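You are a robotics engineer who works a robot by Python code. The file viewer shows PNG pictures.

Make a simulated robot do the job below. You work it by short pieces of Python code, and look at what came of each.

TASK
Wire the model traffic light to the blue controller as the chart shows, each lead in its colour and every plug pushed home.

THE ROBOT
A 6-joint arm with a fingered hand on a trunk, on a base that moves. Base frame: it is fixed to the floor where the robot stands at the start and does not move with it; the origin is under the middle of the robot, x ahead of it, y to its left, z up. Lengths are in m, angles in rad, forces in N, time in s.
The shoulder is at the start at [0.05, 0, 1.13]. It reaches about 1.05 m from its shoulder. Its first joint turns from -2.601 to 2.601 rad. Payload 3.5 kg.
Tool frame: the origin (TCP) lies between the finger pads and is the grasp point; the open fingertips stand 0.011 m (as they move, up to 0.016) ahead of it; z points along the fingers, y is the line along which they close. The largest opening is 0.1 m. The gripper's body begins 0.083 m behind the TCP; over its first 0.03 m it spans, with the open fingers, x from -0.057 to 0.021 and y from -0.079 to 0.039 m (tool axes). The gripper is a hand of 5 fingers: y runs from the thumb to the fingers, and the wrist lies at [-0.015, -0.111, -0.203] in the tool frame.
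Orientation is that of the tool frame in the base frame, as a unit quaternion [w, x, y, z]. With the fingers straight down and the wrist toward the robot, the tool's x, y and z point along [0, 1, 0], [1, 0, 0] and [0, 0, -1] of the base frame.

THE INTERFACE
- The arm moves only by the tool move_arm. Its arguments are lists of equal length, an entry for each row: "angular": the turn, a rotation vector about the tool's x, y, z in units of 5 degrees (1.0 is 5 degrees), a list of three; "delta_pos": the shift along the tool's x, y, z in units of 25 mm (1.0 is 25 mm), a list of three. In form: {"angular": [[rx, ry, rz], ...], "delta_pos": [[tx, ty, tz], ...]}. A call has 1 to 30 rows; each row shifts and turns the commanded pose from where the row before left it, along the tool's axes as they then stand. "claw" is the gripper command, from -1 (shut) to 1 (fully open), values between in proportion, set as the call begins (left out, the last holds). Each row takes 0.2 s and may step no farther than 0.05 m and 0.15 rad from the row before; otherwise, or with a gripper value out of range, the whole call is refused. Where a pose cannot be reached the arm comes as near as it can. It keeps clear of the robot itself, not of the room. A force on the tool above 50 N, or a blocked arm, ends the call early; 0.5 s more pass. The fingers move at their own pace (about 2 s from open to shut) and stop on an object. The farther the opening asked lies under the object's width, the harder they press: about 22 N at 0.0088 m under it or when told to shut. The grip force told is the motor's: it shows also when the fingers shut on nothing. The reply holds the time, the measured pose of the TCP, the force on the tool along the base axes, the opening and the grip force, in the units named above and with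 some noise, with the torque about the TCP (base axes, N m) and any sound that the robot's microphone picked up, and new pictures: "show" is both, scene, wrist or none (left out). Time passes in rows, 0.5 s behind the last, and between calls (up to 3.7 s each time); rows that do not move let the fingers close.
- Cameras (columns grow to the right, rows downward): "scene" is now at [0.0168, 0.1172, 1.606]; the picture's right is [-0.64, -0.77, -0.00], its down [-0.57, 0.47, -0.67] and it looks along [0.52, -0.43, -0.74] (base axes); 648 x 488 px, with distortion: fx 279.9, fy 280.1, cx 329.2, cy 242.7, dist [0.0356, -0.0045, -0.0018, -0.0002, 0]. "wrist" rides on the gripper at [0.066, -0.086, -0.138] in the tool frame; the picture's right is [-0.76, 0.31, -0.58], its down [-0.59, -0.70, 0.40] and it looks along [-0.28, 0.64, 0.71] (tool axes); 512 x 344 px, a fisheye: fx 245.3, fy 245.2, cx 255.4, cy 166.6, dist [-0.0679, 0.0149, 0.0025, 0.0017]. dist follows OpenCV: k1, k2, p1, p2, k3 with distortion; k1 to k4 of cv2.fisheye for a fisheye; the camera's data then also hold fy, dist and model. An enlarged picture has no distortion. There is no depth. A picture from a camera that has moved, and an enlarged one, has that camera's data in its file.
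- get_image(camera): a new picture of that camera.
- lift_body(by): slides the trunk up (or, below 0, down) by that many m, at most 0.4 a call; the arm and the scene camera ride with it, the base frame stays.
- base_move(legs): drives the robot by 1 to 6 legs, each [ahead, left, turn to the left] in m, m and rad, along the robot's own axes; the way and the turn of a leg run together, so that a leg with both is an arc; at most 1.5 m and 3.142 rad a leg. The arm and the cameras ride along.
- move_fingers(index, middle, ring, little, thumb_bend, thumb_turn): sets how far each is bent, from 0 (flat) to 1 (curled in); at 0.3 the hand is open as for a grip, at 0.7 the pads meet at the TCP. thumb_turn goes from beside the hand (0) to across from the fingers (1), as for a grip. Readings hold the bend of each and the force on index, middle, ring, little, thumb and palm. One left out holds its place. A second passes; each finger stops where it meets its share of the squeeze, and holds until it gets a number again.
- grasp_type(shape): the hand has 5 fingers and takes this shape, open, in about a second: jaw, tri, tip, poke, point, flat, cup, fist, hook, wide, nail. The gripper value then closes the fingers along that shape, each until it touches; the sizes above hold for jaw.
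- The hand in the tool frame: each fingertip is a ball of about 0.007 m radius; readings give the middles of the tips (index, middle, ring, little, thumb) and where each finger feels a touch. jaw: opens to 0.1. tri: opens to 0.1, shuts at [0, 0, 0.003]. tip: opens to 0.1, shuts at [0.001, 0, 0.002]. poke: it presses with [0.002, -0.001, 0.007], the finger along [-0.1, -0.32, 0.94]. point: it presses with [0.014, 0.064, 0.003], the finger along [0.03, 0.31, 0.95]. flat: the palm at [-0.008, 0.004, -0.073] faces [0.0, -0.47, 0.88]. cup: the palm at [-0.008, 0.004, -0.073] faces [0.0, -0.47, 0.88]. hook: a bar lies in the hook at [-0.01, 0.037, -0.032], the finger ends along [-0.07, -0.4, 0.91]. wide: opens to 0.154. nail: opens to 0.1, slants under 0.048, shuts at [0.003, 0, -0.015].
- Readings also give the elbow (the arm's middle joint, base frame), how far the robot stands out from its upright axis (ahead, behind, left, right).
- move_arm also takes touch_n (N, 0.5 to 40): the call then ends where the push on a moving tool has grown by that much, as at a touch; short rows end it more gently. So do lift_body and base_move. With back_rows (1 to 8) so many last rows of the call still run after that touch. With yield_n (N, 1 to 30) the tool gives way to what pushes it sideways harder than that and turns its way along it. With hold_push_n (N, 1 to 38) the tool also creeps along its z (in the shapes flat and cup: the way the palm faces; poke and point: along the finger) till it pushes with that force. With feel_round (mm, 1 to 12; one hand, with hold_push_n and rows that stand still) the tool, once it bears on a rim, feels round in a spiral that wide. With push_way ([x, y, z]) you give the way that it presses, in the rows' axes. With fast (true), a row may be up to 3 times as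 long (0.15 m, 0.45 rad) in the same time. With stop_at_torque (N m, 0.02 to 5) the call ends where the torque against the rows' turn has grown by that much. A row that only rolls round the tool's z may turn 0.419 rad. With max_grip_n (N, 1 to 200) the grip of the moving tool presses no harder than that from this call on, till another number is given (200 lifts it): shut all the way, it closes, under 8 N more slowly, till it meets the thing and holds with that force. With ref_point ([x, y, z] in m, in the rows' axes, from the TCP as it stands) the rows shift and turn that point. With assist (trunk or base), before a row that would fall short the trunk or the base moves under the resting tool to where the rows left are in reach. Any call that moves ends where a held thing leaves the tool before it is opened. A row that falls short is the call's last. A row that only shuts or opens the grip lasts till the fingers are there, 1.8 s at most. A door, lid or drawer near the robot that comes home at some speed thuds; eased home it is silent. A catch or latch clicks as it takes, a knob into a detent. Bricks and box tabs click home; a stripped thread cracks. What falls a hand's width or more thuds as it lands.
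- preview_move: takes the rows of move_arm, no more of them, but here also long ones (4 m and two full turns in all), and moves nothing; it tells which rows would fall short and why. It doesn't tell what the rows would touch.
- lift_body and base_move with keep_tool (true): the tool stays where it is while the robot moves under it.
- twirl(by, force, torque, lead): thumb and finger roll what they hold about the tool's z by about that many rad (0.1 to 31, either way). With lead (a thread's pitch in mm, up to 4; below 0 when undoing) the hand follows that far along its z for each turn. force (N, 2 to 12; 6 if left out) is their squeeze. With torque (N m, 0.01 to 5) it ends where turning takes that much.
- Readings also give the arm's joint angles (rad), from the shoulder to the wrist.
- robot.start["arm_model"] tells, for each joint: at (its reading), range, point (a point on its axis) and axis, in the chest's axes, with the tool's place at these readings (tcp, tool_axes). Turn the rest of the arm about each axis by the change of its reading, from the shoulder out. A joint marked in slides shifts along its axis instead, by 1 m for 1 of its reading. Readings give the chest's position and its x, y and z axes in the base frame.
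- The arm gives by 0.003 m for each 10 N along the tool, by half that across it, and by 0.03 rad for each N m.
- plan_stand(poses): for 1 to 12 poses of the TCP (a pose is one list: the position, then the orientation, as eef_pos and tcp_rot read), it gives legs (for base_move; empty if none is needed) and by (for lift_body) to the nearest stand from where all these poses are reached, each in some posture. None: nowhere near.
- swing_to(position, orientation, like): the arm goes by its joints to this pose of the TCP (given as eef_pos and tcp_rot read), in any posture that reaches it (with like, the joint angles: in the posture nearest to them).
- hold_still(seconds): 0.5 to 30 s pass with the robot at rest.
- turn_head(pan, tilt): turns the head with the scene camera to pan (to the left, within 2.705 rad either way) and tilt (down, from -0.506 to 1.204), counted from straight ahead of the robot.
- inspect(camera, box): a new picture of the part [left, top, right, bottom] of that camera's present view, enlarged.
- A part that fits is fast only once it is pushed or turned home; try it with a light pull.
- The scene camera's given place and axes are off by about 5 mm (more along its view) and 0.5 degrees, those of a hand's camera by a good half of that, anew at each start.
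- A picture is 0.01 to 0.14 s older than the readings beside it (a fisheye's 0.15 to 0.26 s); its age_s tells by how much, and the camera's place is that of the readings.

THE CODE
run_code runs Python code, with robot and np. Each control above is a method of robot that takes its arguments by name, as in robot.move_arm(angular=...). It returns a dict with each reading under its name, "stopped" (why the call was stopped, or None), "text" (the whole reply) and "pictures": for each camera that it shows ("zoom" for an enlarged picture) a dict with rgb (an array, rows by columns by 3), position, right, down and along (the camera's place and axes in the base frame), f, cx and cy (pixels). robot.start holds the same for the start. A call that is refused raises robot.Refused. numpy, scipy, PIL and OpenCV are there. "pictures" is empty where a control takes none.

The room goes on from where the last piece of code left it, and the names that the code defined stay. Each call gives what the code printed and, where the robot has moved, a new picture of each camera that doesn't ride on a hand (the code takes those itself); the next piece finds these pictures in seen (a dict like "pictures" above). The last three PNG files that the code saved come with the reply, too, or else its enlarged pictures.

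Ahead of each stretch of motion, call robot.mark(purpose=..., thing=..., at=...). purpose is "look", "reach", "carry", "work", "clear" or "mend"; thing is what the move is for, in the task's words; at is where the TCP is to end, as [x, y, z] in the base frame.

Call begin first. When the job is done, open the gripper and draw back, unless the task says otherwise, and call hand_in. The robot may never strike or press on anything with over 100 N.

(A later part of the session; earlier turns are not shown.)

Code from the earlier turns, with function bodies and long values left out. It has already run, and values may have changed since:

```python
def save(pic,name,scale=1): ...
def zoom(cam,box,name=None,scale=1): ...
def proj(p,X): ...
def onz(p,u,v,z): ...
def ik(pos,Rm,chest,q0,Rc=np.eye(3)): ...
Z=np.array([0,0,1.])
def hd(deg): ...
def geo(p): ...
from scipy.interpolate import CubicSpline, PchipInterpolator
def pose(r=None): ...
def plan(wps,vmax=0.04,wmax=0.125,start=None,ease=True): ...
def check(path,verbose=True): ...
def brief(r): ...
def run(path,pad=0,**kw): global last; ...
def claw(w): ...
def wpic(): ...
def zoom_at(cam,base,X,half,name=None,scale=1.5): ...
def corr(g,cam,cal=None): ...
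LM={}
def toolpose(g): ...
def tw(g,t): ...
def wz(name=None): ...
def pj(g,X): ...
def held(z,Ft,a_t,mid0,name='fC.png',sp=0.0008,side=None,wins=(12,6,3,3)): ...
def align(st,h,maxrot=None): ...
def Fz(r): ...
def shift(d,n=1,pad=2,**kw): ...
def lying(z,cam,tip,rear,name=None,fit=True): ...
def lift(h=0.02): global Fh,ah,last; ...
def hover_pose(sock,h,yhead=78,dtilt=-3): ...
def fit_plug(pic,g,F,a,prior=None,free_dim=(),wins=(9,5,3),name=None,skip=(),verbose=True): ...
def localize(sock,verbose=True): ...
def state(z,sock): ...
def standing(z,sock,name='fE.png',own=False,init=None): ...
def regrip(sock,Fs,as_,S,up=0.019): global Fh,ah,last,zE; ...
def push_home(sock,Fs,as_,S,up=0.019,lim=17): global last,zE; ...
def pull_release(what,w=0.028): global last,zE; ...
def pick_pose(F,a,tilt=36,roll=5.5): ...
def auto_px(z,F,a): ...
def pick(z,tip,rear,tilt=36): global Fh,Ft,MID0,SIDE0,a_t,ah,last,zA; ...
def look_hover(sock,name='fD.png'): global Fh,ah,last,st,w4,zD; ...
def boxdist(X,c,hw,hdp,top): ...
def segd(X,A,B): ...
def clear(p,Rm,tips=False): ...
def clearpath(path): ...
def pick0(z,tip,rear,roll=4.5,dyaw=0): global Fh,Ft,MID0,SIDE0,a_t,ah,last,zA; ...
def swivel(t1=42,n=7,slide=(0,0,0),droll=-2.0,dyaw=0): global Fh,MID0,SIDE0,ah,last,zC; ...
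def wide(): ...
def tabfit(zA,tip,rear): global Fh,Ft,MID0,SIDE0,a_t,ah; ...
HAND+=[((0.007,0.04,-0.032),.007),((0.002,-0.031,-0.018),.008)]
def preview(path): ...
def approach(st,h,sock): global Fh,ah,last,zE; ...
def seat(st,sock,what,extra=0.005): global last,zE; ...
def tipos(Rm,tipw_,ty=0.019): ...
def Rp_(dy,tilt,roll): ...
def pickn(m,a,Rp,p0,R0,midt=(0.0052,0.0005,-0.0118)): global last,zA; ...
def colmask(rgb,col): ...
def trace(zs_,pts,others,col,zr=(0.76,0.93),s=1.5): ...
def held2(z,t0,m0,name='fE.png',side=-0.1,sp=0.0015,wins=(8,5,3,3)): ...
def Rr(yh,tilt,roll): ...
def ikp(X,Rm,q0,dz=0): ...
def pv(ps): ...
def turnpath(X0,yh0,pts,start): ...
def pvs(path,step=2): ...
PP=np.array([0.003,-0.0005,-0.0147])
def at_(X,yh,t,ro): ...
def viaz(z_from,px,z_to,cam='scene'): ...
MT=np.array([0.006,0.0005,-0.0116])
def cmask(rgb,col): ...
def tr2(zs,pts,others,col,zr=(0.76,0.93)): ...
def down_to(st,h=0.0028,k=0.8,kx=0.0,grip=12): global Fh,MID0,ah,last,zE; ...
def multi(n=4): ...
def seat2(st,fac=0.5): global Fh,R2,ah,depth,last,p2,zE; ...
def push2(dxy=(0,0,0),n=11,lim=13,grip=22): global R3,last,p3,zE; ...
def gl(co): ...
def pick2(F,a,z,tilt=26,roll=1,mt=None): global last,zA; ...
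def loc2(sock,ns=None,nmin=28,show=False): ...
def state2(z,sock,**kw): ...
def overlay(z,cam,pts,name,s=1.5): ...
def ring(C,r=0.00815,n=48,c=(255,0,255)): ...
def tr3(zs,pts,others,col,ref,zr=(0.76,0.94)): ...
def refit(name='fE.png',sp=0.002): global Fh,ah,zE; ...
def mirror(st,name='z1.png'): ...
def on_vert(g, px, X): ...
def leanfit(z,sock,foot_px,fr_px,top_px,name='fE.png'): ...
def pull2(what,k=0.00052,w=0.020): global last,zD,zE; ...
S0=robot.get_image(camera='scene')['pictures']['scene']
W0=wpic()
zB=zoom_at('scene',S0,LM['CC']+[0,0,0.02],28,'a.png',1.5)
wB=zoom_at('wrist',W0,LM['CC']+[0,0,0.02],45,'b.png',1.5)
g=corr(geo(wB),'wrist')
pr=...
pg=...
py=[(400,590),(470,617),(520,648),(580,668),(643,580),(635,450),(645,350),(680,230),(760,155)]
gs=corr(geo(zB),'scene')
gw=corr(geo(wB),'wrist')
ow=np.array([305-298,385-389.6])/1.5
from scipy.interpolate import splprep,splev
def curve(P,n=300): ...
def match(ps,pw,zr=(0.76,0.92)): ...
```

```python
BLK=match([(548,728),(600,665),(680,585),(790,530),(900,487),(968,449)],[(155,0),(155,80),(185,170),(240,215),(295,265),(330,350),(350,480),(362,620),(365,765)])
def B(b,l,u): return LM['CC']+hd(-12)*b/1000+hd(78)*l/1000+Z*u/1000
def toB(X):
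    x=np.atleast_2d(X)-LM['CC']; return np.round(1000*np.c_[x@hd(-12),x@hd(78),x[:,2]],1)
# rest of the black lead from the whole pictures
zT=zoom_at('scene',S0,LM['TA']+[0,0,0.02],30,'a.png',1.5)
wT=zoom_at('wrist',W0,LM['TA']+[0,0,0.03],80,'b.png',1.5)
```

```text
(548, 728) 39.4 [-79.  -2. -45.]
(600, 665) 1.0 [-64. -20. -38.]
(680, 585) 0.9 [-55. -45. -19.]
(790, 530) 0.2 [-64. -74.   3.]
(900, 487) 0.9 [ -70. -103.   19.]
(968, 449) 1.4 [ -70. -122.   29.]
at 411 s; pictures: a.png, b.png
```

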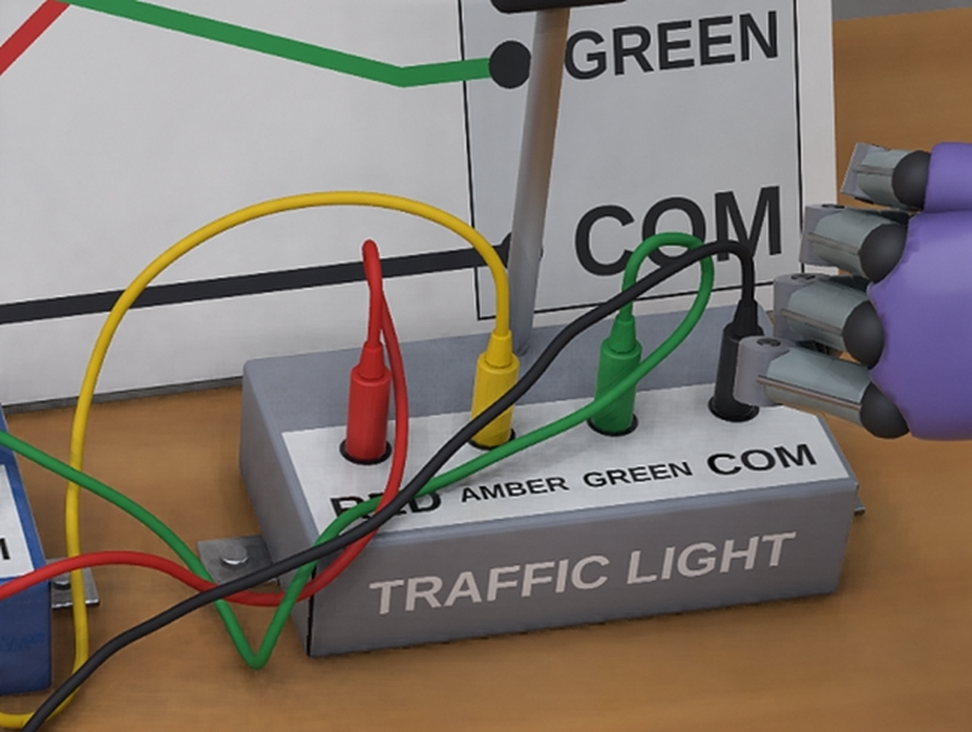

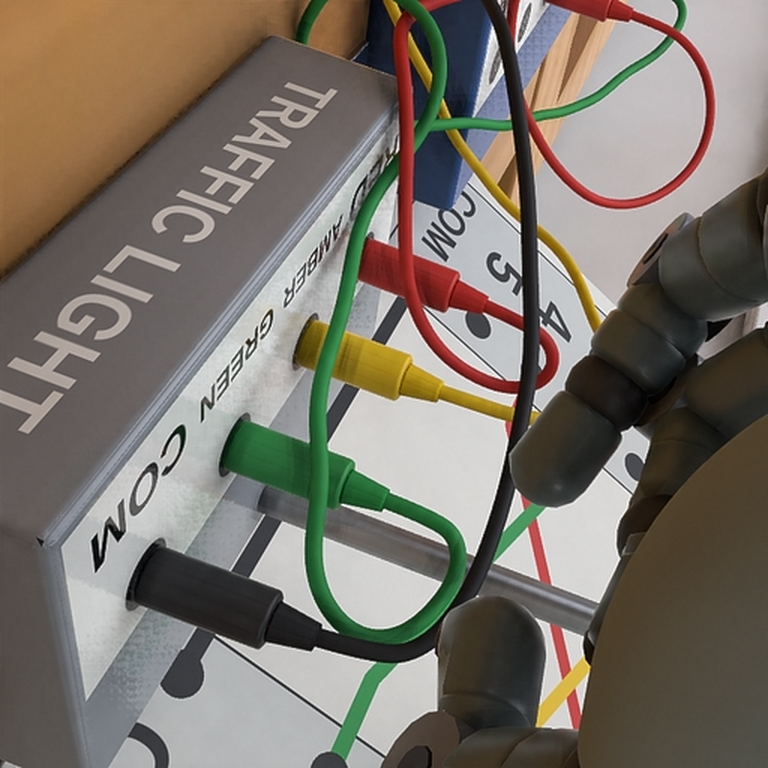

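```python
gs=corr(geo(zT),'scene'); gw=corr(geo(wT),'wrist'); ow=np.zeros(2)
BLK2=match([(400,503),(450,445),(520,385),(570,330),(640,285),(700,250),(740,252)],[(505,25),(522,100),(530,220),(530,340),(520,430),(500,510),(472,590),(440,640),(390,653),(330,638)])
def dens(P,step=0.002):
    P=np.array(P); s=np.r_[0,np.cumsum(np.linalg.norm(np.diff(P,axis=0),axis=1))]; t=np.arange(0,s[-1],step)
    return PchipInterpolator(s,P)(t)
CAB={'redleg':dens([B(*x) for x in [(0,79,45),(12,72,82),(31,57,89),(49,41,81),(48,22,72),(45,6,59),(36,-7,48),(26,-12,35),(16,-13,25),(5,-11,16),(-8,-7,9),(-24,-4,3),(-37,-2,2)]]),
 'redloop':dens([B(*x) for x in [(-37,-2,2),(-55,1,5),(-69,2,15),(-75,-7,22),(-75,-18,26),(-62,-35,19),(-45,-53,4),(-48,-75,-8),(-58,-100,-4)]]),
 'green':dens([B(*x) for x in [(5,106,58),(20,83,50),(20,62,43),(16,38,40),(14,15,31),(12,-2,22),(9,-22,13),(5,-36,5),(0,-55,-9),(-30,-70,-25),(-57,-89,-32),(-68,-100,-10),(-55,-115,8)]]),
 'black':dens(np.r_[BLK[1:],BLK2[1:]]),
 'yellow':dens([B(*x) for x in [(-30,120,25),(-50,70,6),(-59,36,-6),(-63,3,-28),(-57,-15,-42),(-35,-36,-38),(-10,-44,-15),(13,-47,12),(24,-60,44),(25,-85,68),(15,-140,78)]])}
def cabclear(path,hand=None):
    w={}
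    for j,(p,Rm) in enumerate(path):
        for i,(c_,r_) in enumerate(hand or HAND):
            X=p+Rm@np.array(c_)
            for k,P in CAB.items():
                d=np.linalg.norm(P-X,axis=1).min()-r_-0.0018
                if k not in w or d<w[k][0]: w[k]=(round(float(d),4),i,j)
    print('cables',w)
for tl in (-45,-52,-60):
  for yh in (78,66,90):
    a=at_(B(-13,-6,9),yh,tl,0); b=at_(B(-13,-55,9),yh,tl,0)
    pa=plan([b],vmax=0.005,start=a); print(tl,yh); cabclear(pa); clearpath(pa); ok,Q=check(pa,False); print(ok,Q[0].round(2))
```

```text
(400, 503) 0.8 [ -68. -126.   32.]
(450, 445) 0.7 [ -57. -144.   42.]
(520, 385) 0.5 [ -47. -167.   53.]
(570, 330) 0.8 [ -33. -185.   60.]
(640, 285) 0.7 [ -23. -209.   66.]
(700, 250) 0.2 [  18. -243.   47.]
(740, 252) 0.6 [ -13. -243.   67.]
-45 78
cables {'redleg': (-0.0064, 0, 5), 'redloop': (0.0099, 21, 8), 'green': (0.0079, 13, 3), 'black': (0.0166, 16, 12), 'yellow': (0.0091, 13, 5)}
clear {'Cbox': (0.0014, 0, 0), 'Tbox': (0.0084, 14, 12)}
True [ 0.37  1.53  0.    0.19  0.9  -1.06 -2.27]
-45 66
cables {'redleg': (-0.0075, 0, 5), 'redloop': (0.01, 14, 2), 'green': (0.006, 0, 12), 'black': (0.0119, 15, 12), 'yellow': (0.0097, 0, 12)}
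clear {'Cbox': (0.0014, 0, 0), 'Tbox': (0.0095, 14, 12)}
True [ 0.33  1.53  0.    0.16  0.8  -0.87 -2.08]
-45 90
cables {'redleg': (-0.0051, 0, 4), 'redloop': (0.0059, 1, 6), 'green': (0.0041, 13, 3), 'black': (0.0166, 16, 12), 'yellow': (0.0061, 13, 5)}
clear {'Cbox': (0.0014, 0, 0), 'Tbox': (0.0084, 14, 12), 'TR': (0.0169, 15, 12)}
True [ 0.39  1.53  0.    0.22  0.95 -1.25 -2.43]
-52 78
cables {'redleg': (-0.0065, 0, 5), 'redloop': (0.0028, 3, 10), 'green': (0.008, 13, 3), 'black': (0.0102, 16, 12), 'yellow': (0.0092, 13, 5)}
clear {'Cbox': (0.0013, 0, 0), 'Tbox': (0.008, 14, 12)}
True [ 0.37  1.5   0.    0.17  0.99 -0.98 -2.41]
-52 66
cables {'redleg': (-0.0075, 0, 5), 'redloop': (0.0049, 16, 0), 'green': (0.0059, 0, 12), 'black': (0.0076, 15, 12), 'yellow': (0.0095, 0, 12)}
clear {'Cbox': (0.0013, 0, 0), 'Tbox': (0.0092, 14, 12)}
True [ 0.33  1.5   0.    0.15  0.89 -0.77 -2.22]
-52 90
cables {'redleg': (-0.0052, 0, 4), 'redloop': (0.0012, 3, 7), 'green': (0.0042, 13, 3), 'black': (0.0095, 16, 12), 'yellow': (0.0062, 13, 5)}
clear {'Cbox': (0.0013, 0, 0), 'Tbox': (0.0079, 14, 12), 'TR': (0.019, 15, 12)}
True [ 0.4   1.5   0.    0.2   1.04 -1.19 -2.55]
-60 78
cables {'redleg': (-0.0065, 0, 5), 'redloop': (-0.0058, 3, 10), 'green': (0.0081, 13, 3), 'black': (0.0029, 16, 12), 'yellow': (0.0094, 13, 5)}
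clear {'Cbox': (0.0013, 0, 0), 'Tbox': (0.0073, 14, 12)}
True [ 0.37  1.47  0.    0.16  1.13 -0.9  -2.6 ]
-60 66
cables {'redleg': (-0.0074, 0, 5), 'redloop': (-0.0022, 16, 0), 'green': (0.0058, 0, 12), 'black': (0.0026, 15, 12), 'yellow': (0.0094, 0, 12)}
clear {'Cbox': (0.0013, 0, 0), 'Tbox': (0.0087, 14, 12)}
True [ 0.32  1.46  0.    0.13  1.04 -0.67 -2.44]
-60 90
cables {'redleg': (-0.0052, 0, 4), 'redloop': (-0.0068, 3, 7), 'green': (0.0043, 13, 3), 'black': (0.0009, 16, 12), 'yellow': (0.0064, 13, 5)}
clear {'Cbox': (0.0013, 0, 0), 'Tbox': (0.0072, 14, 12)}
True [ 0.41  1.47  0.    0.19  1.16 -1.13 -2.72]
at 411 s; pictures: none, as the robot has not moved
```

```python
wa=[at_(B(-75,-150,88),80,-54,0),at_(B(-55,-35,62),78,-46,0),at_(B(-34,-6,34),78,-45,0),at_(B(-22,-6,21),78,-45,0)]
path=plan(wa,vmax=0.035); ok,Q=check(path); clearpath(path); cabclear(plan(wa,vmax=0.005)); pvs(path,1)
print(toB(pose()[0]+pose()[1]@PP))
if ok:
    robot.mark(purpose='reach',thing='red lead lying beside the controller COM socket',at=[float(v) for v in at_(B(-13,-6,9.5),78,-45,0)[0]])
    r=run(path)
    last=robot.hold_still(seconds=0.5)
    W0=wpic(); save(W0,'c.png',2); wB=zoom('wrist',[180,130,320,270],'b.png',1.5)
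    zB=zoom_at('scene',S0,LM['CC']+[0,0,0.02],28,'a.png',1.5)
```

```text
rows 11 min [ 0.37  1.54  0.    0.14  0.89 -1.38 -2.79] max [ 0.79  1.62  0.    0.21  1.2  -1.07 -2.24] maxstep [0.05 0.03 0.   0.02 0.05 0.04 0.08]
clear {'Cbox': (0.0134, 0, 11)}
cables {'redleg': (0.0157, 0, 62), 'redloop': (0.0166, 14, 61), 'green': (0.0212, 13, 62), 'black': (0.0351, 13, 24), 'yellow': (0.0266, 2, 62)}
every row is in reach

[[ -67.8 -264.    74.4]]
t 414.2 stop None pos [ 0.6127 -0.154   0.816 ] F [-0.4, -0.8, -0.5] T [0.0, -0.01, 0.02] w 0.0205 gf 0.0 ff [0.0, 0.0, 0.1, 0.0, 0.1, 0.0] tips [0.0031, 0.0185, -0.0142] [0.002, -0.0186, -0.0147] q [0.363, 1.543, 0.0, 0.18, 0.887, -1.063, -2.25]
  extra {"joints allow a turn about the tool's z of": [1.396, -1.396]}
at 415 s; pictures: scene, c.png, b.png, a.png
```

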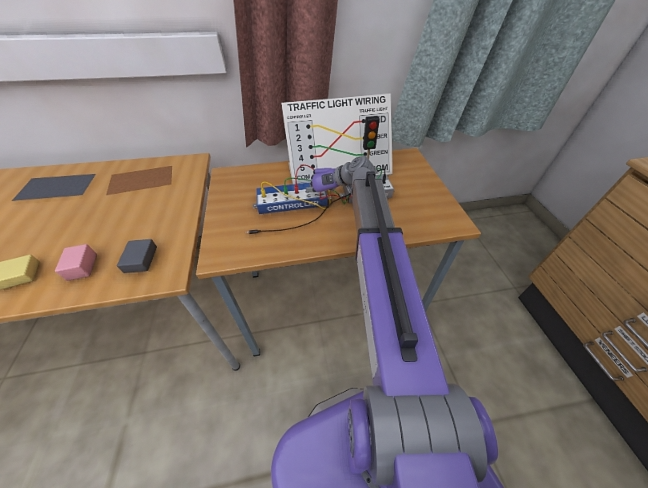

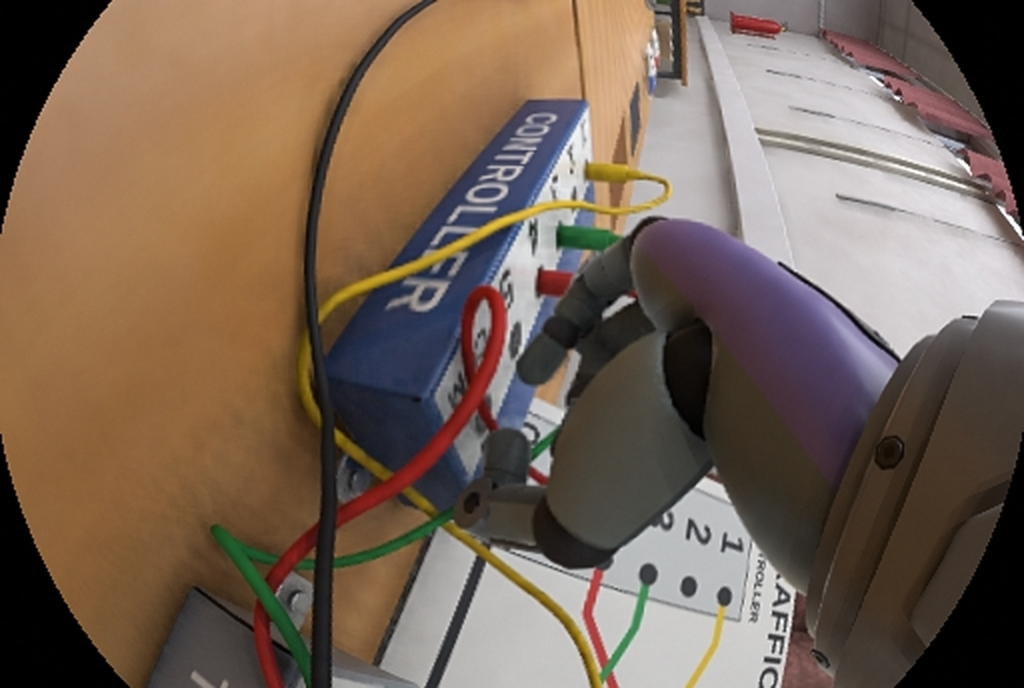

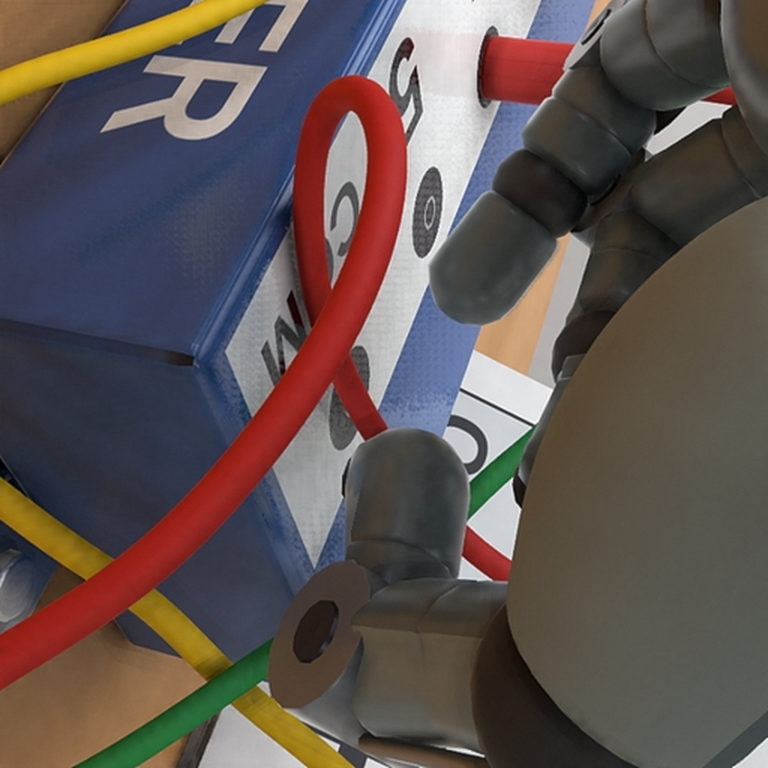

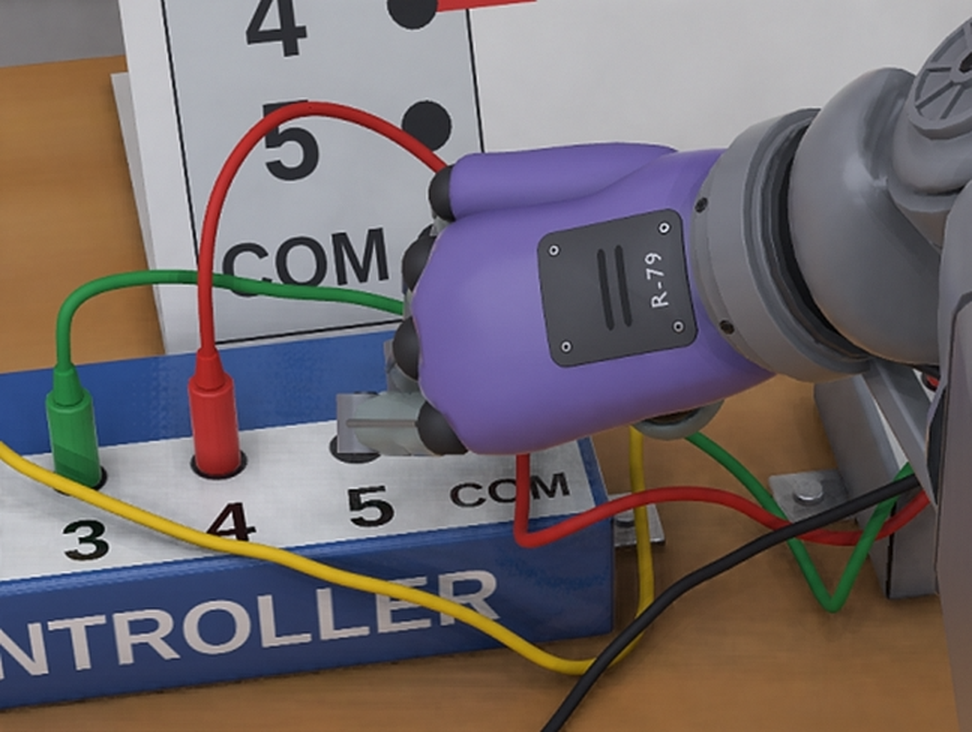

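```python
overlay(wB,'wrist',[(x,(255,255,0)) for k in ('redleg','redloop') for x in CAB[k]]+[(x,(0,255,255)) for x in CAB['green']]+[(LM[n],(255,255,255)) for n in ('CC','C5')],'a.png')
p_,R_=toolpose(wB); print(toB(p_+R_@PP),toB(pose()[0]+pose()[1]@PP))
wa=[at_(B(-15,-7,11.5),78,-45,0),at_(B(-13,-16,10),78,-45,0),at_(B(-13,-56,10),78,-45,0)]
path=plan(wa,vmax=0.006,start=(p_,R_)); ok,Q=check(path); clearpath(path); cabclear(path)
robot.mark(purpose='work',thing='push the red lead aside from the controller COM socket',at=[float(v) for v in wa[-1][0]])
r=run(path,touch_n=3.5)
last=robot.hold_still(seconds=0.5); brief(last)
W0=wpic(); save(W0,'c.png',2); wB=zoom('wrist',[170,110,330,270],'b.png',1.5)
```

```text
[[-20.5  -6.4  19.6]] [[-19.   -5.   18.9]]
rows 12 min [ 0.37  1.53  0.    0.18  0.89 -1.12 -2.32] max [ 0.44  1.54  0.    0.2   0.92 -1.06 -2.25] maxstep [0.01 0.01 0.   0.   0.   0.01 0.01]
clear {'Cbox': (0.0024, 0, 4), 'Tbox': (0.0087, 14, 12)}
cables {'redleg': (-0.006, 0, 6), 'redloop': (0.0112, 2, 10), 'green': (0.0075, 13, 5), 'black': (0.017, 16, 12), 'yellow': (0.0087, 13, 6)}
t 417.9 stop None pos [ 0.6081 -0.205   0.8069] F [0.0, -0.1, -0.8] T [0.01, -0.01, -0.01] w 0.0205 gf 0.1 ff [0.1, 0.1, 0.0, 0.1, 0.0, 0.1] tips [0.0031, 0.0185, -0.0142] [0.002, -0.0186, -0.0147] q [0.436, 1.529, 0.0, 0.197, 0.915, -1.119, -2.318]
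  extra {"joints allow a turn about the tool's z of": [1.571, -1.222]}
t 418.4 stop None pos [ 0.608  -0.2049  0.8068] F [-0.2, -0.1, 0.3] T [0.01, 0.0, -0.02] w 0.0205 gf 0.0 ff [0.1, 0.1, 0.0, 0.0, 0.1, 0.0] tips [0.0031, 0.0185, -0.0142] [0.002, -0.0186, -0.0147] q [0.436, 1.529, 0.0, 0.197, 0.915, -1.119, -2.318]
  extra {'mean force': [-0.11, 0.15, -0.21]}
at 418 s; pictures: scene, a.png, c.png, b.png
```

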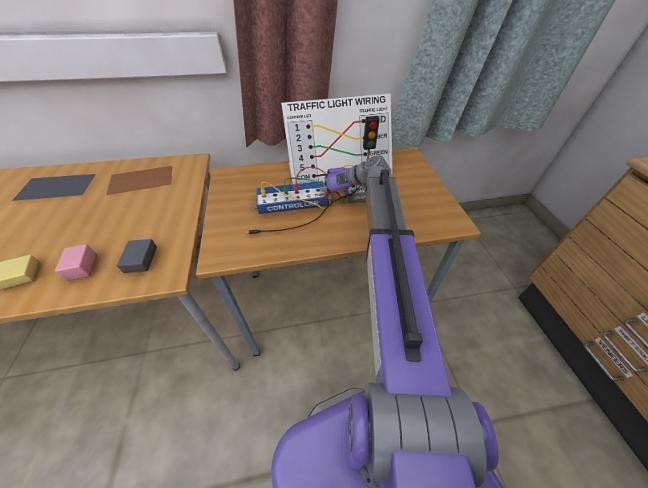

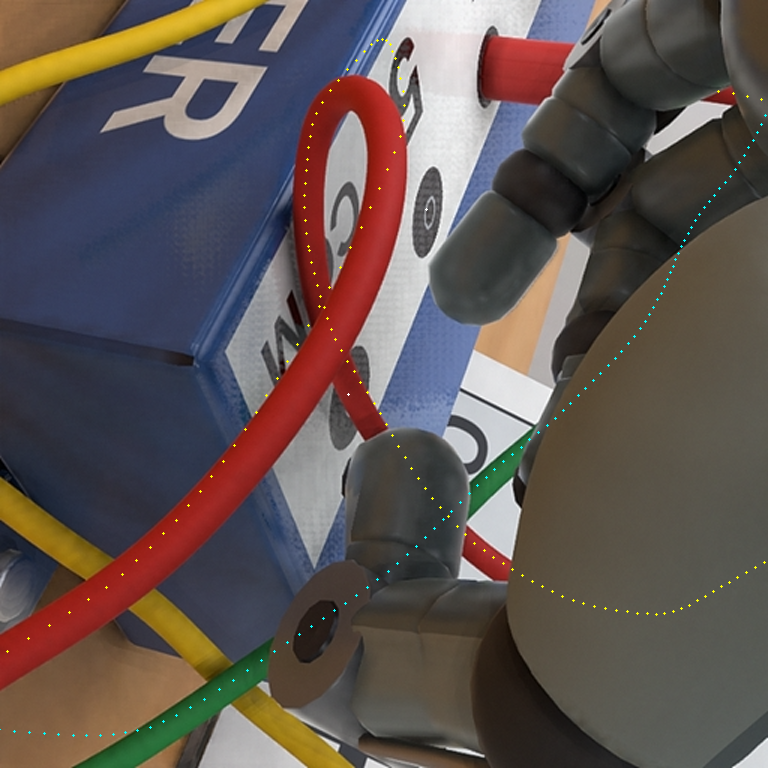

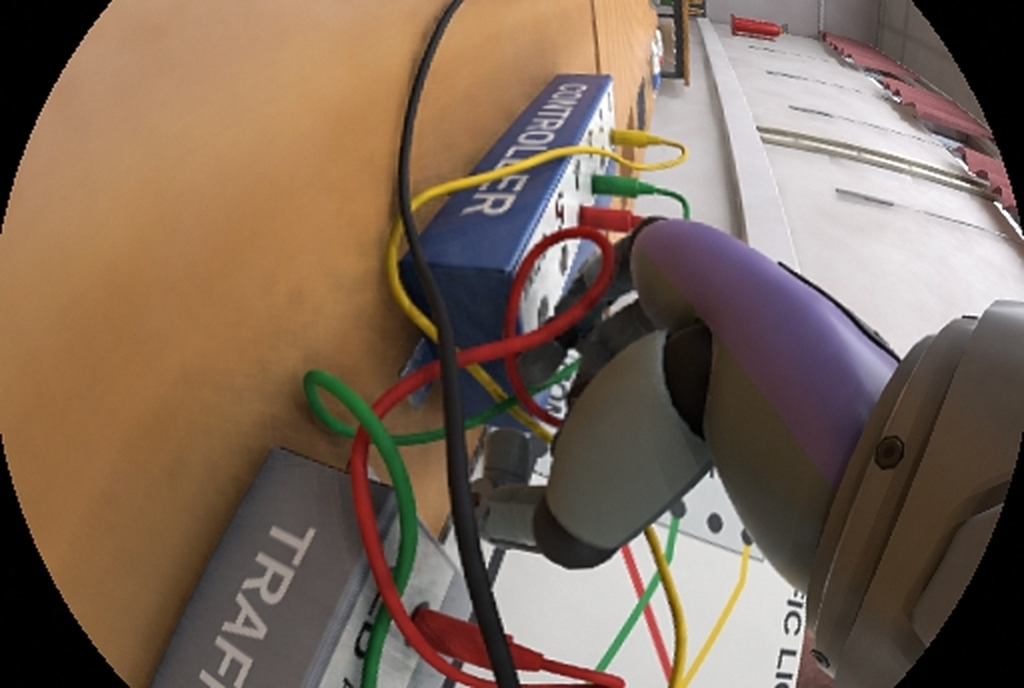

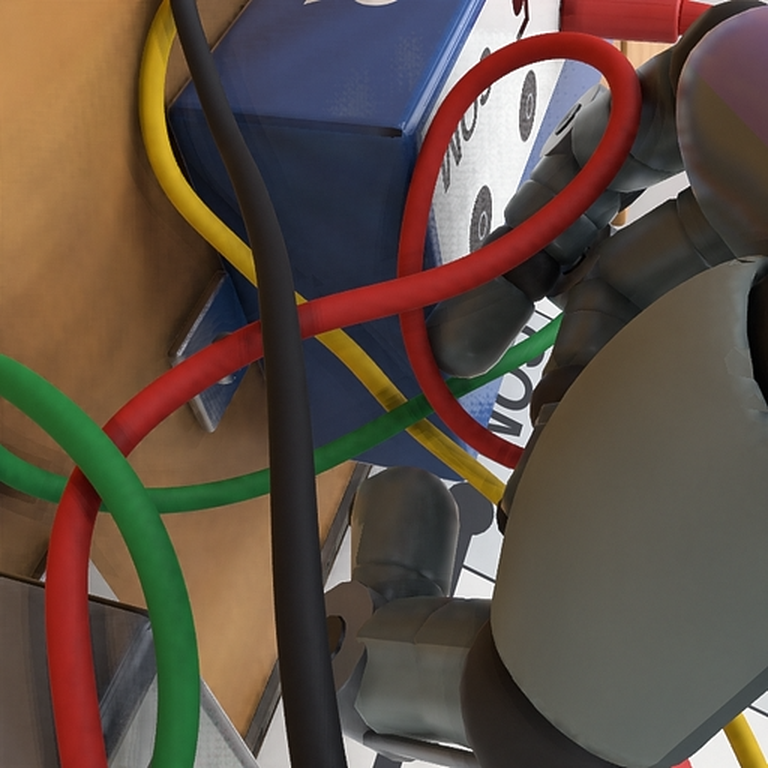

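```python
zB=zoom_at('scene',S0,LM['CC']+[0,0,0.02],28,'a.png',1.5)
overlay(wB,'wrist',[(B(b,-28,0),(255,255,0)) for b in range(-45,46,3)]+[(B(-45,l,0),(255,255,0)) for l in range(-28,46,3)]+[(LM[n],(255,255,255)) for n in ('CC','C5')],'b.png')
```

```text
at 418 s; pictures: a.png, b.png
```

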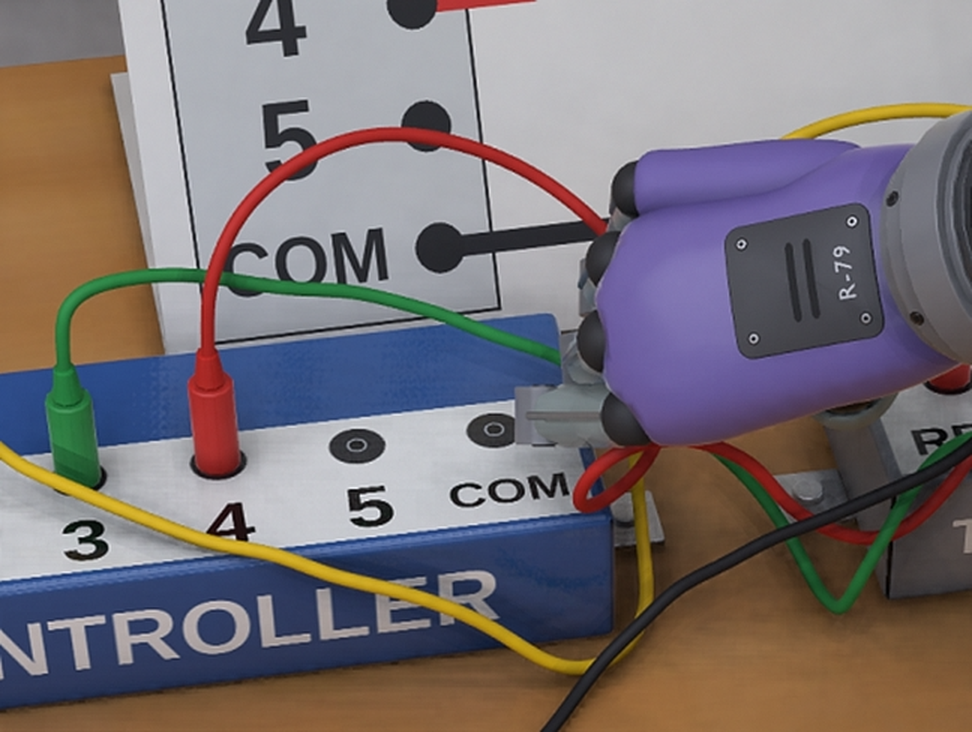

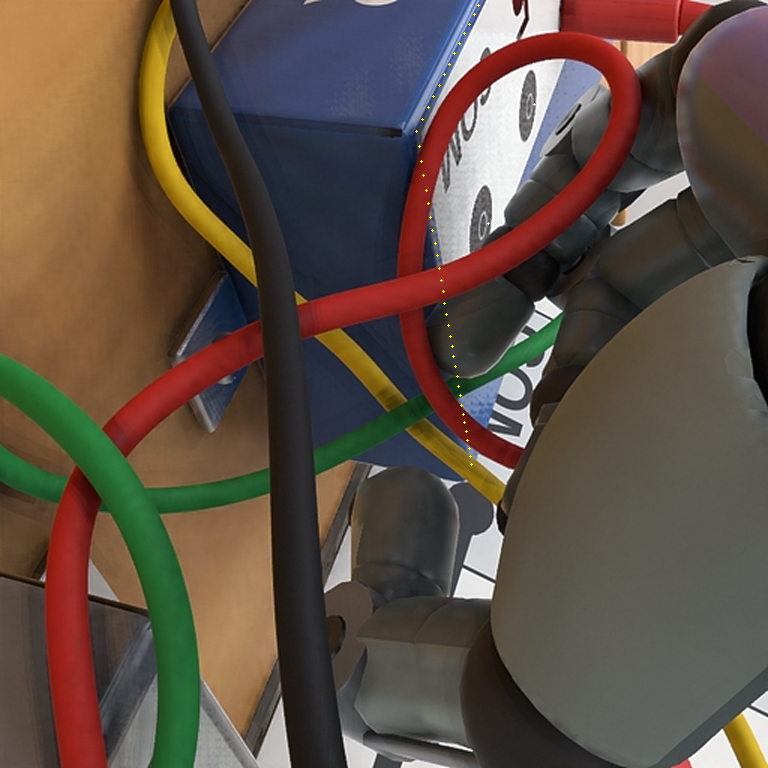

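```python
p_,R_=toolpose(wB); IT=np.array([0.0031,0.0185,-0.0142]); print(toB(p_+R_@IT))
def at_i(X,yh,t,ro):
    Rm=Rr(yh,t,ro); return (np.array(X)-Rm@IT,Rm)
wa=[at_i(B(-17,-47,7),78,-44,7),at_i(B(-20,-52,0),78,-42,14)]
path=plan(wa,vmax=0.005,wmax=0.06,start=(p_,R_)); ok,Q=check(path); clearpath(path); cabclear(path)
for i,(c_,r_) in enumerate(HAND): print(i,toB(wa[-1][0]+wa[-1][1]@np.array(c_))[0],r_)
```

```text
[[-12.1 -37.9   7.2]]
rows 7 min [ 0.4   1.53  0.    0.19  0.64 -1.12 -2.32] max [ 0.44  1.56  0.    0.2   0.92 -1.11 -2.26] maxstep [0.01 0.01 0.   0.   0.06 0.   0.02]
clear {'Tbox': (0.0063, 14, 0), 'Cbox': (-0.0014, 2, 7), 'TR': (0.0184, 14, 5)}
cables {'redleg': (0.0071, 2, 7), 'redloop': (0.001, 3, 7), 'green': (0.009, 0, 0), 'black': (0.0136, 15, 6), 'yellow': (0.0102, 0, 0)}
0 [-20.9 -51.6  -0.5] 0.007
1 [-29.4 -38.4   2.9] 0.007
2 [-40.2 -18.7   7.3] 0.009
3 [-68.  -32.1  36.2] 0.011
4 [-21.9 -34.8  17.3] 0.009
5 [-10.9 -33.4  31.3] 0.009
6 [ -5.7 -32.9  49.8] 0.009
7 [-53.7 -28.4  51.3] 0.011
8 [-39.6 -25.3  63.7] 0.011
9 [-26.8 -23.8  77.9] 0.011
10 [-22.2 -60.1  23.2] 0.008
11 [-13.  -61.7  37.7] 0.008
12 [ -9.5 -58.3  51.3] 0.008
13 [-19.4 -89.1  10.2] 0.008
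14 [ -24.4 -109.1   21. ] 0.01
15 [ -46.5 -115.8   47.9] 0.012
16 [-61.7 -96.4  63.6] 0.022
17 [-66.9 -49.   88.6] 0.035
18 [-80.7 -95.6 108.2] 0.04
19 [-132.9 -140.8  179.2] 0.055
20 [-157.2 -147.2   79.2] 0.02
21 [-34.8 -28.6   5.1] 0.007
22 [-21.7 -99.2  15.4] 0.008
at 418 s; pictures: none, as the robot has not moved
```

```python
wa=[at_i(B(-16,-47,6.5),78,-45,4),at_i(B(-20,-54,2),78,-45,6)]
path=plan(wa,vmax=0.005,wmax=0.06,start=(p_,R_)); ok,Q=check(path); w=clearpath(path); cabclear(path)
if ok and min(v[0] for v in w.values())>0.001:
    robot.mark(purpose='work',thing='push the red lead aside from the controller COM socket',at=[float(v) for v in wa[-1][0]])
    r=run(path,touch_n=3.0)
    last=robot.hold_still(seconds=0.5); brief(last)
    wB=zoom('wrist',[170,100,340,270],'b.png',1.5); zB=zoom_at('scene',S0,LM['CC']+[0,0,0.02],28,'a.png',1.5)
```

```text
rows 6 min [ 0.44  1.53  0.    0.19  0.82 -1.12 -2.34] max [ 0.44  1.54  0.    0.2   0.92 -1.11 -2.32] maxstep [0.   0.   0.   0.   0.03 0.   0.  ]
clear {'Tbox': (0.0036, 22, 6), 'Cbox': (0.0039, 21, 6), 'TR': (0.0158, 14, 6)}
cables {'redleg': (0.0089, 2, 0), 'redloop': (0.0062, 3, 6), 'green': (0.009, 0, 0), 'black': (0.0047, 15, 6), 'yellow': (0.0101, 0, 1)}
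t 420.0 stop None pos [ 0.5975 -0.2202  0.8034] F [-0.6, 0.4, 0.3] T [-0.01, -0.01, 0.0] w 0.0205 gf 0.0 ff [0.1, 0.0, 0.0, 0.0, 0.1, 0.0] tips [0.0031, 0.0185, -0.0142] [0.002, -0.0186, -0.0147] q [0.44, 1.539, 0.0, 0.19, 0.822, -1.11, -2.334]
  extra {"joints allow a turn about the tool's z of": [1.396, -1.222]}
t 420.5 stop None pos [ 0.5975 -0.2202  0.8034] F [0.1, 0.9, 0.3] T [0.02, -0.03, -0.02] w 0.0205 gf 0.1 ff [0.1, 0.0, 0.0, 0.1, 0.0, 0.1] tips [0.0031, 0.0185, -0.0142] [0.002, -0.0186, -0.0147] q [0.44, 1.539, 0.0, 0.19, 0.822, -1.11, -2.332]
  extra {'mean force': [-0.55, -0.43, -0.08]}
at 421 s; pictures: scene, b.png, a.png
```

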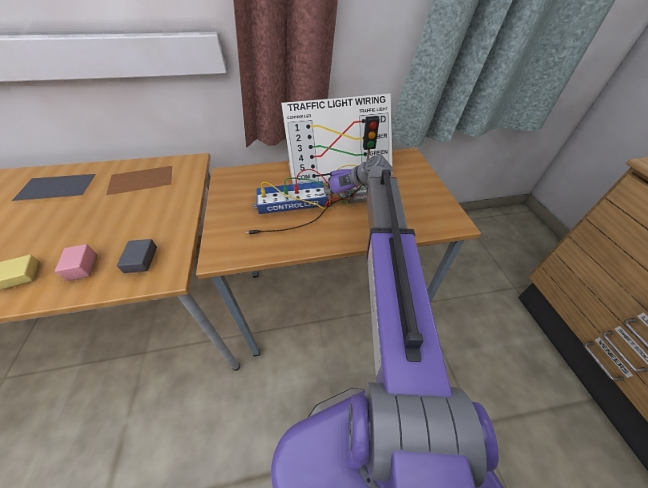

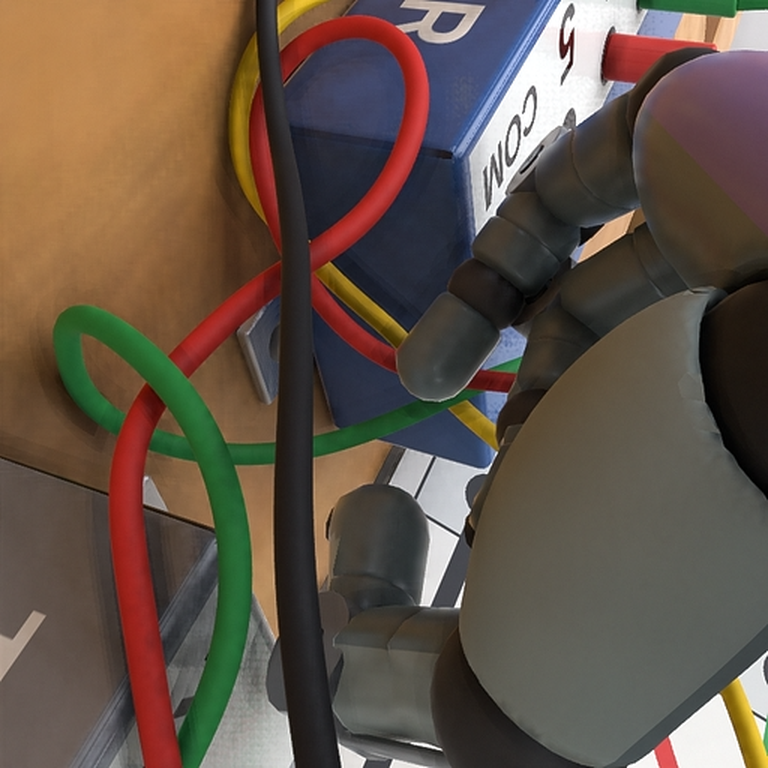

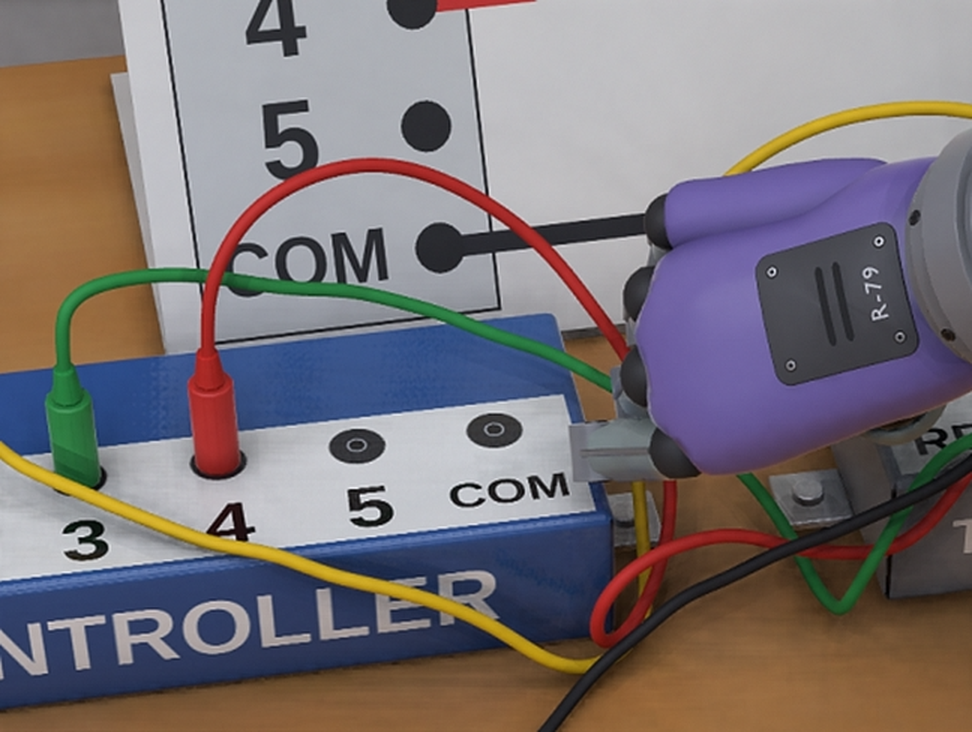

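```python
zK=zoom('scene',[236,220,272,247],'a.png',1.5)
print(zK['rgb'].shape); print(MT)
```

```text
(488, 648, 3)
[ 0.006   0.0005 -0.0116]
at 421 s; pictures: a.png
```

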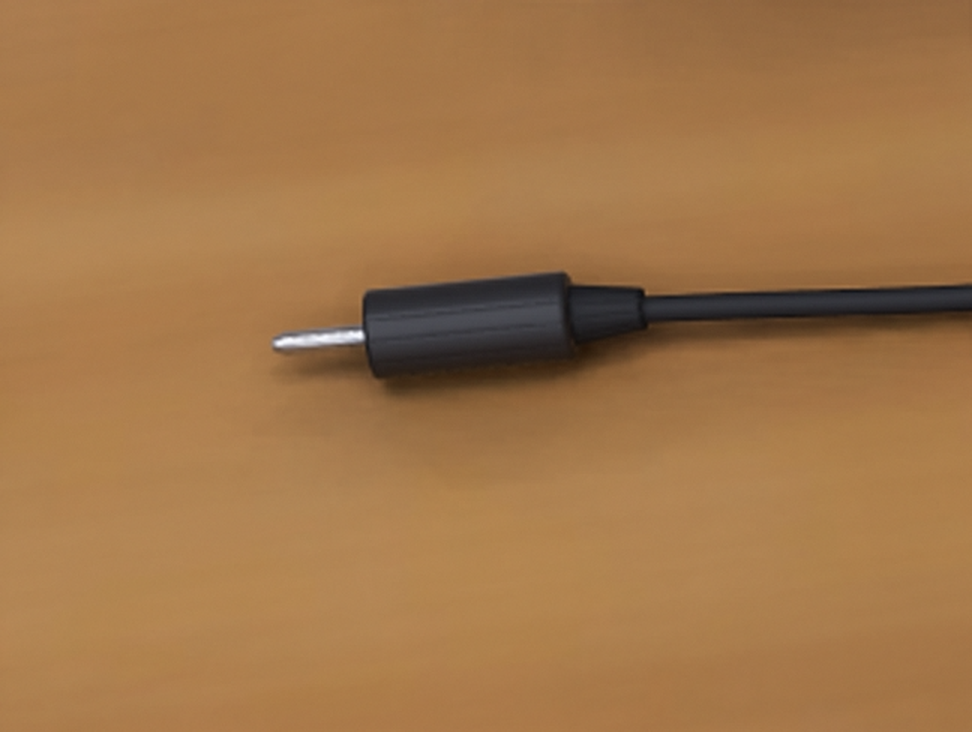

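```python
Fk,ak=lying(zK,'scene',(272,344),(572,315),name='a.png')
mk=Fk-0.014*ak; yk=np.degrees(np.arctan2(ak[1],ak[0]))-90
Rp=Rr(yk,26,1); pp=mk-Rp@MT
print(yk,pp,clear(pp,Rp),toB(mk))
p_,R_=pose()
CAB['redleg']=dens([B(*x) for x in [(0,79,45),(3,70,72),(8,40,82),(8,5,66),(5,-20,42),(-5,-42,12),(-18,-46,-8),(-35,-45,-25)]])
CAB['redloop']=dens([B(*x) for x in [(-35,-45,-25),(-60,-35,-35),(-75,-22,-15),(-65,-35,0),(-50,-60,-3),(-55,-85,-10),(-58,-100,-4)]])
wa=[at_i(B(-30,-55,16),78,-45,5),at_i(B(-55,-48,42),74,-42,3),at_(B(-105,30,75),52,-22,1),at_(B(-135,160,45),15,5,1),(pp+Z*0.045,Rr(yk,24,1)),(pp+Z*0.025,Rp)]
path=plan(wa,vmax=0.035,wmax=0.12); ok,Q=check(path); clearpath(path); cabclear(plan(wa,vmax=0.005)); pvs(path,1); print(ok,Q[-1].round(2))
print(ik(pp,Rp,np.array(last['chest position']),Q[-1],np.array(last['chest axes']).T).round(3))
```

```text
fit n 52 of 73 rms 0.72
lying mid [0.538  0.1188 0.7665] yaw 73.8
-16.19322011451399 [0.5372 0.1187 0.7535] {'table': (0.0027, 5)} [[-136.3  246.9  -38.7]]
rows 21 min [-0.09  1.51  0.    0.09  0.12 -1.15 -2.33] max [ 0.45  1.7   0.    0.19  0.83 -0.77  0.47] maxstep [0.05 0.04 0.   0.02 0.07 0.05 0.18]
clear {'Tbox': (0.0058, 22, 0), 'Cbox': (0.0055, 21, 0), 'TR': (0.0161, 14, 0)}
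cables {'redleg': (0.0031, 0, 0), 'redloop': (0.0181, 1, 2), 'green': (0.015, 0, 0), 'black': (0.0035, 15, 3), 'yellow': (0.0134, 0, 0)}
every row is in reach

True [-0.09  1.51  0.    0.09  0.16 -0.77  0.45]
[-0.087  1.468  0.     0.087  0.172 -0.726  0.444]
at 421 s; pictures: scene, a.png
```

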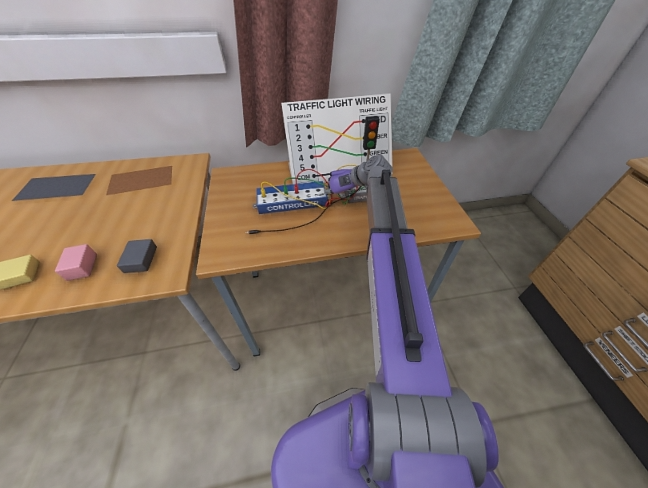

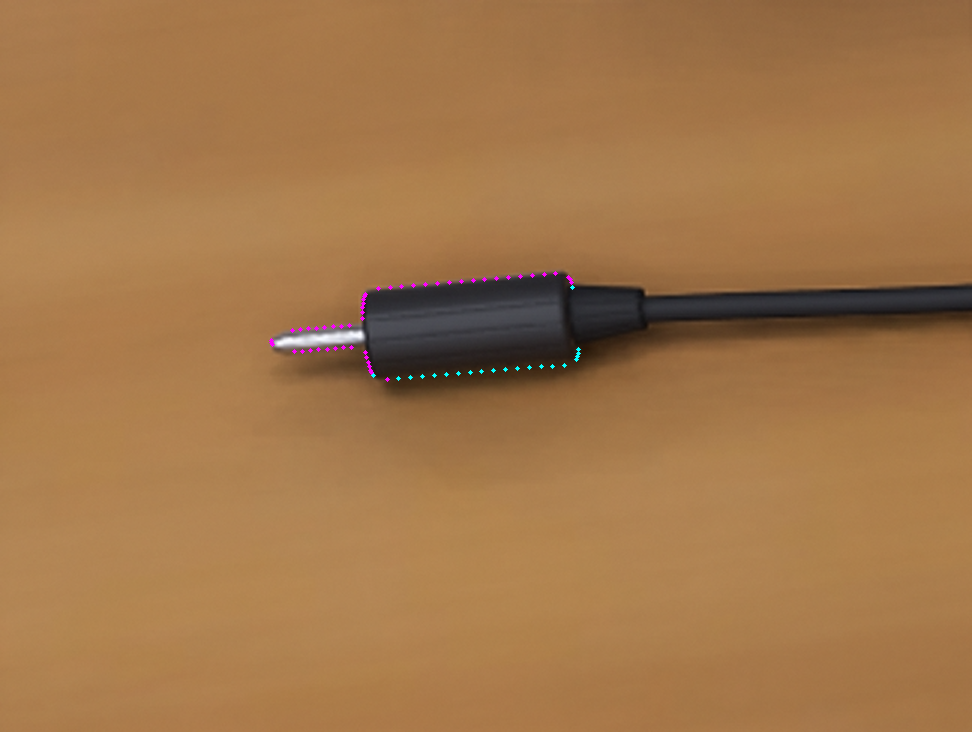

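```python
robot.mark(purpose='reach',thing='second plug of the black lead',at=[float(v) for v in pp])
r=run(path,claw=claw(0.024))
last=robot.hold_still(seconds=0.5); brief(last)
zw=wz('b.png'); W0=wpic(); save(W0,'c.png',2)
g=corr(geo(zw),'wrist'); print(pj(g,np.array([Fk+0.014*ak,Fk,Fk-0.028*ak]))*1.5)
zB=zoom_at('scene',S0,LM['CC']+[0,0,0.02],32,'a.png',1.5)
```

```text
t 425.5 stop None pos [0.5363 0.1185 0.7789] F [0.1, 0.1, 0.5] T [0.01, 0.03, 0.02] w 0.0237 gf 0.0 ff [0.0, 0.1, 0.0, 0.0, 0.0, 0.1] tips [0.0024, 0.0194, -0.0136] [0.0025, -0.0199, -0.0148] q [-0.089, 1.513, 0.0, 0.086, 0.161, -0.768, 0.457]
  extra {"joints allow a turn about the tool's z of": [2.269, -2.967]}
t 426.0 stop None pos [0.5362 0.1186 0.779 ] F [1.0, 1.0, -0.1] T [-0.01, 0.05, 0.03] w 0.0237 gf 0.2 ff [0.0, 0.1, 0.0, 0.0, 0.0, 0.0] tips [0.0024, 0.0194, -0.0136] [0.0025, -0.0199, -0.0148] q [-0.089, 1.513, 0.0, 0.086, 0.161, -0.77, 0.457]
  extra {'mean force': [0.25, -0.1, -0.19]}
[[ 92.0178 341.3924]
 [222.9695 392.623 ]
 [488.6163 496.5487]]
at 426 s; pictures: scene, b.png, c.png, a.png
```

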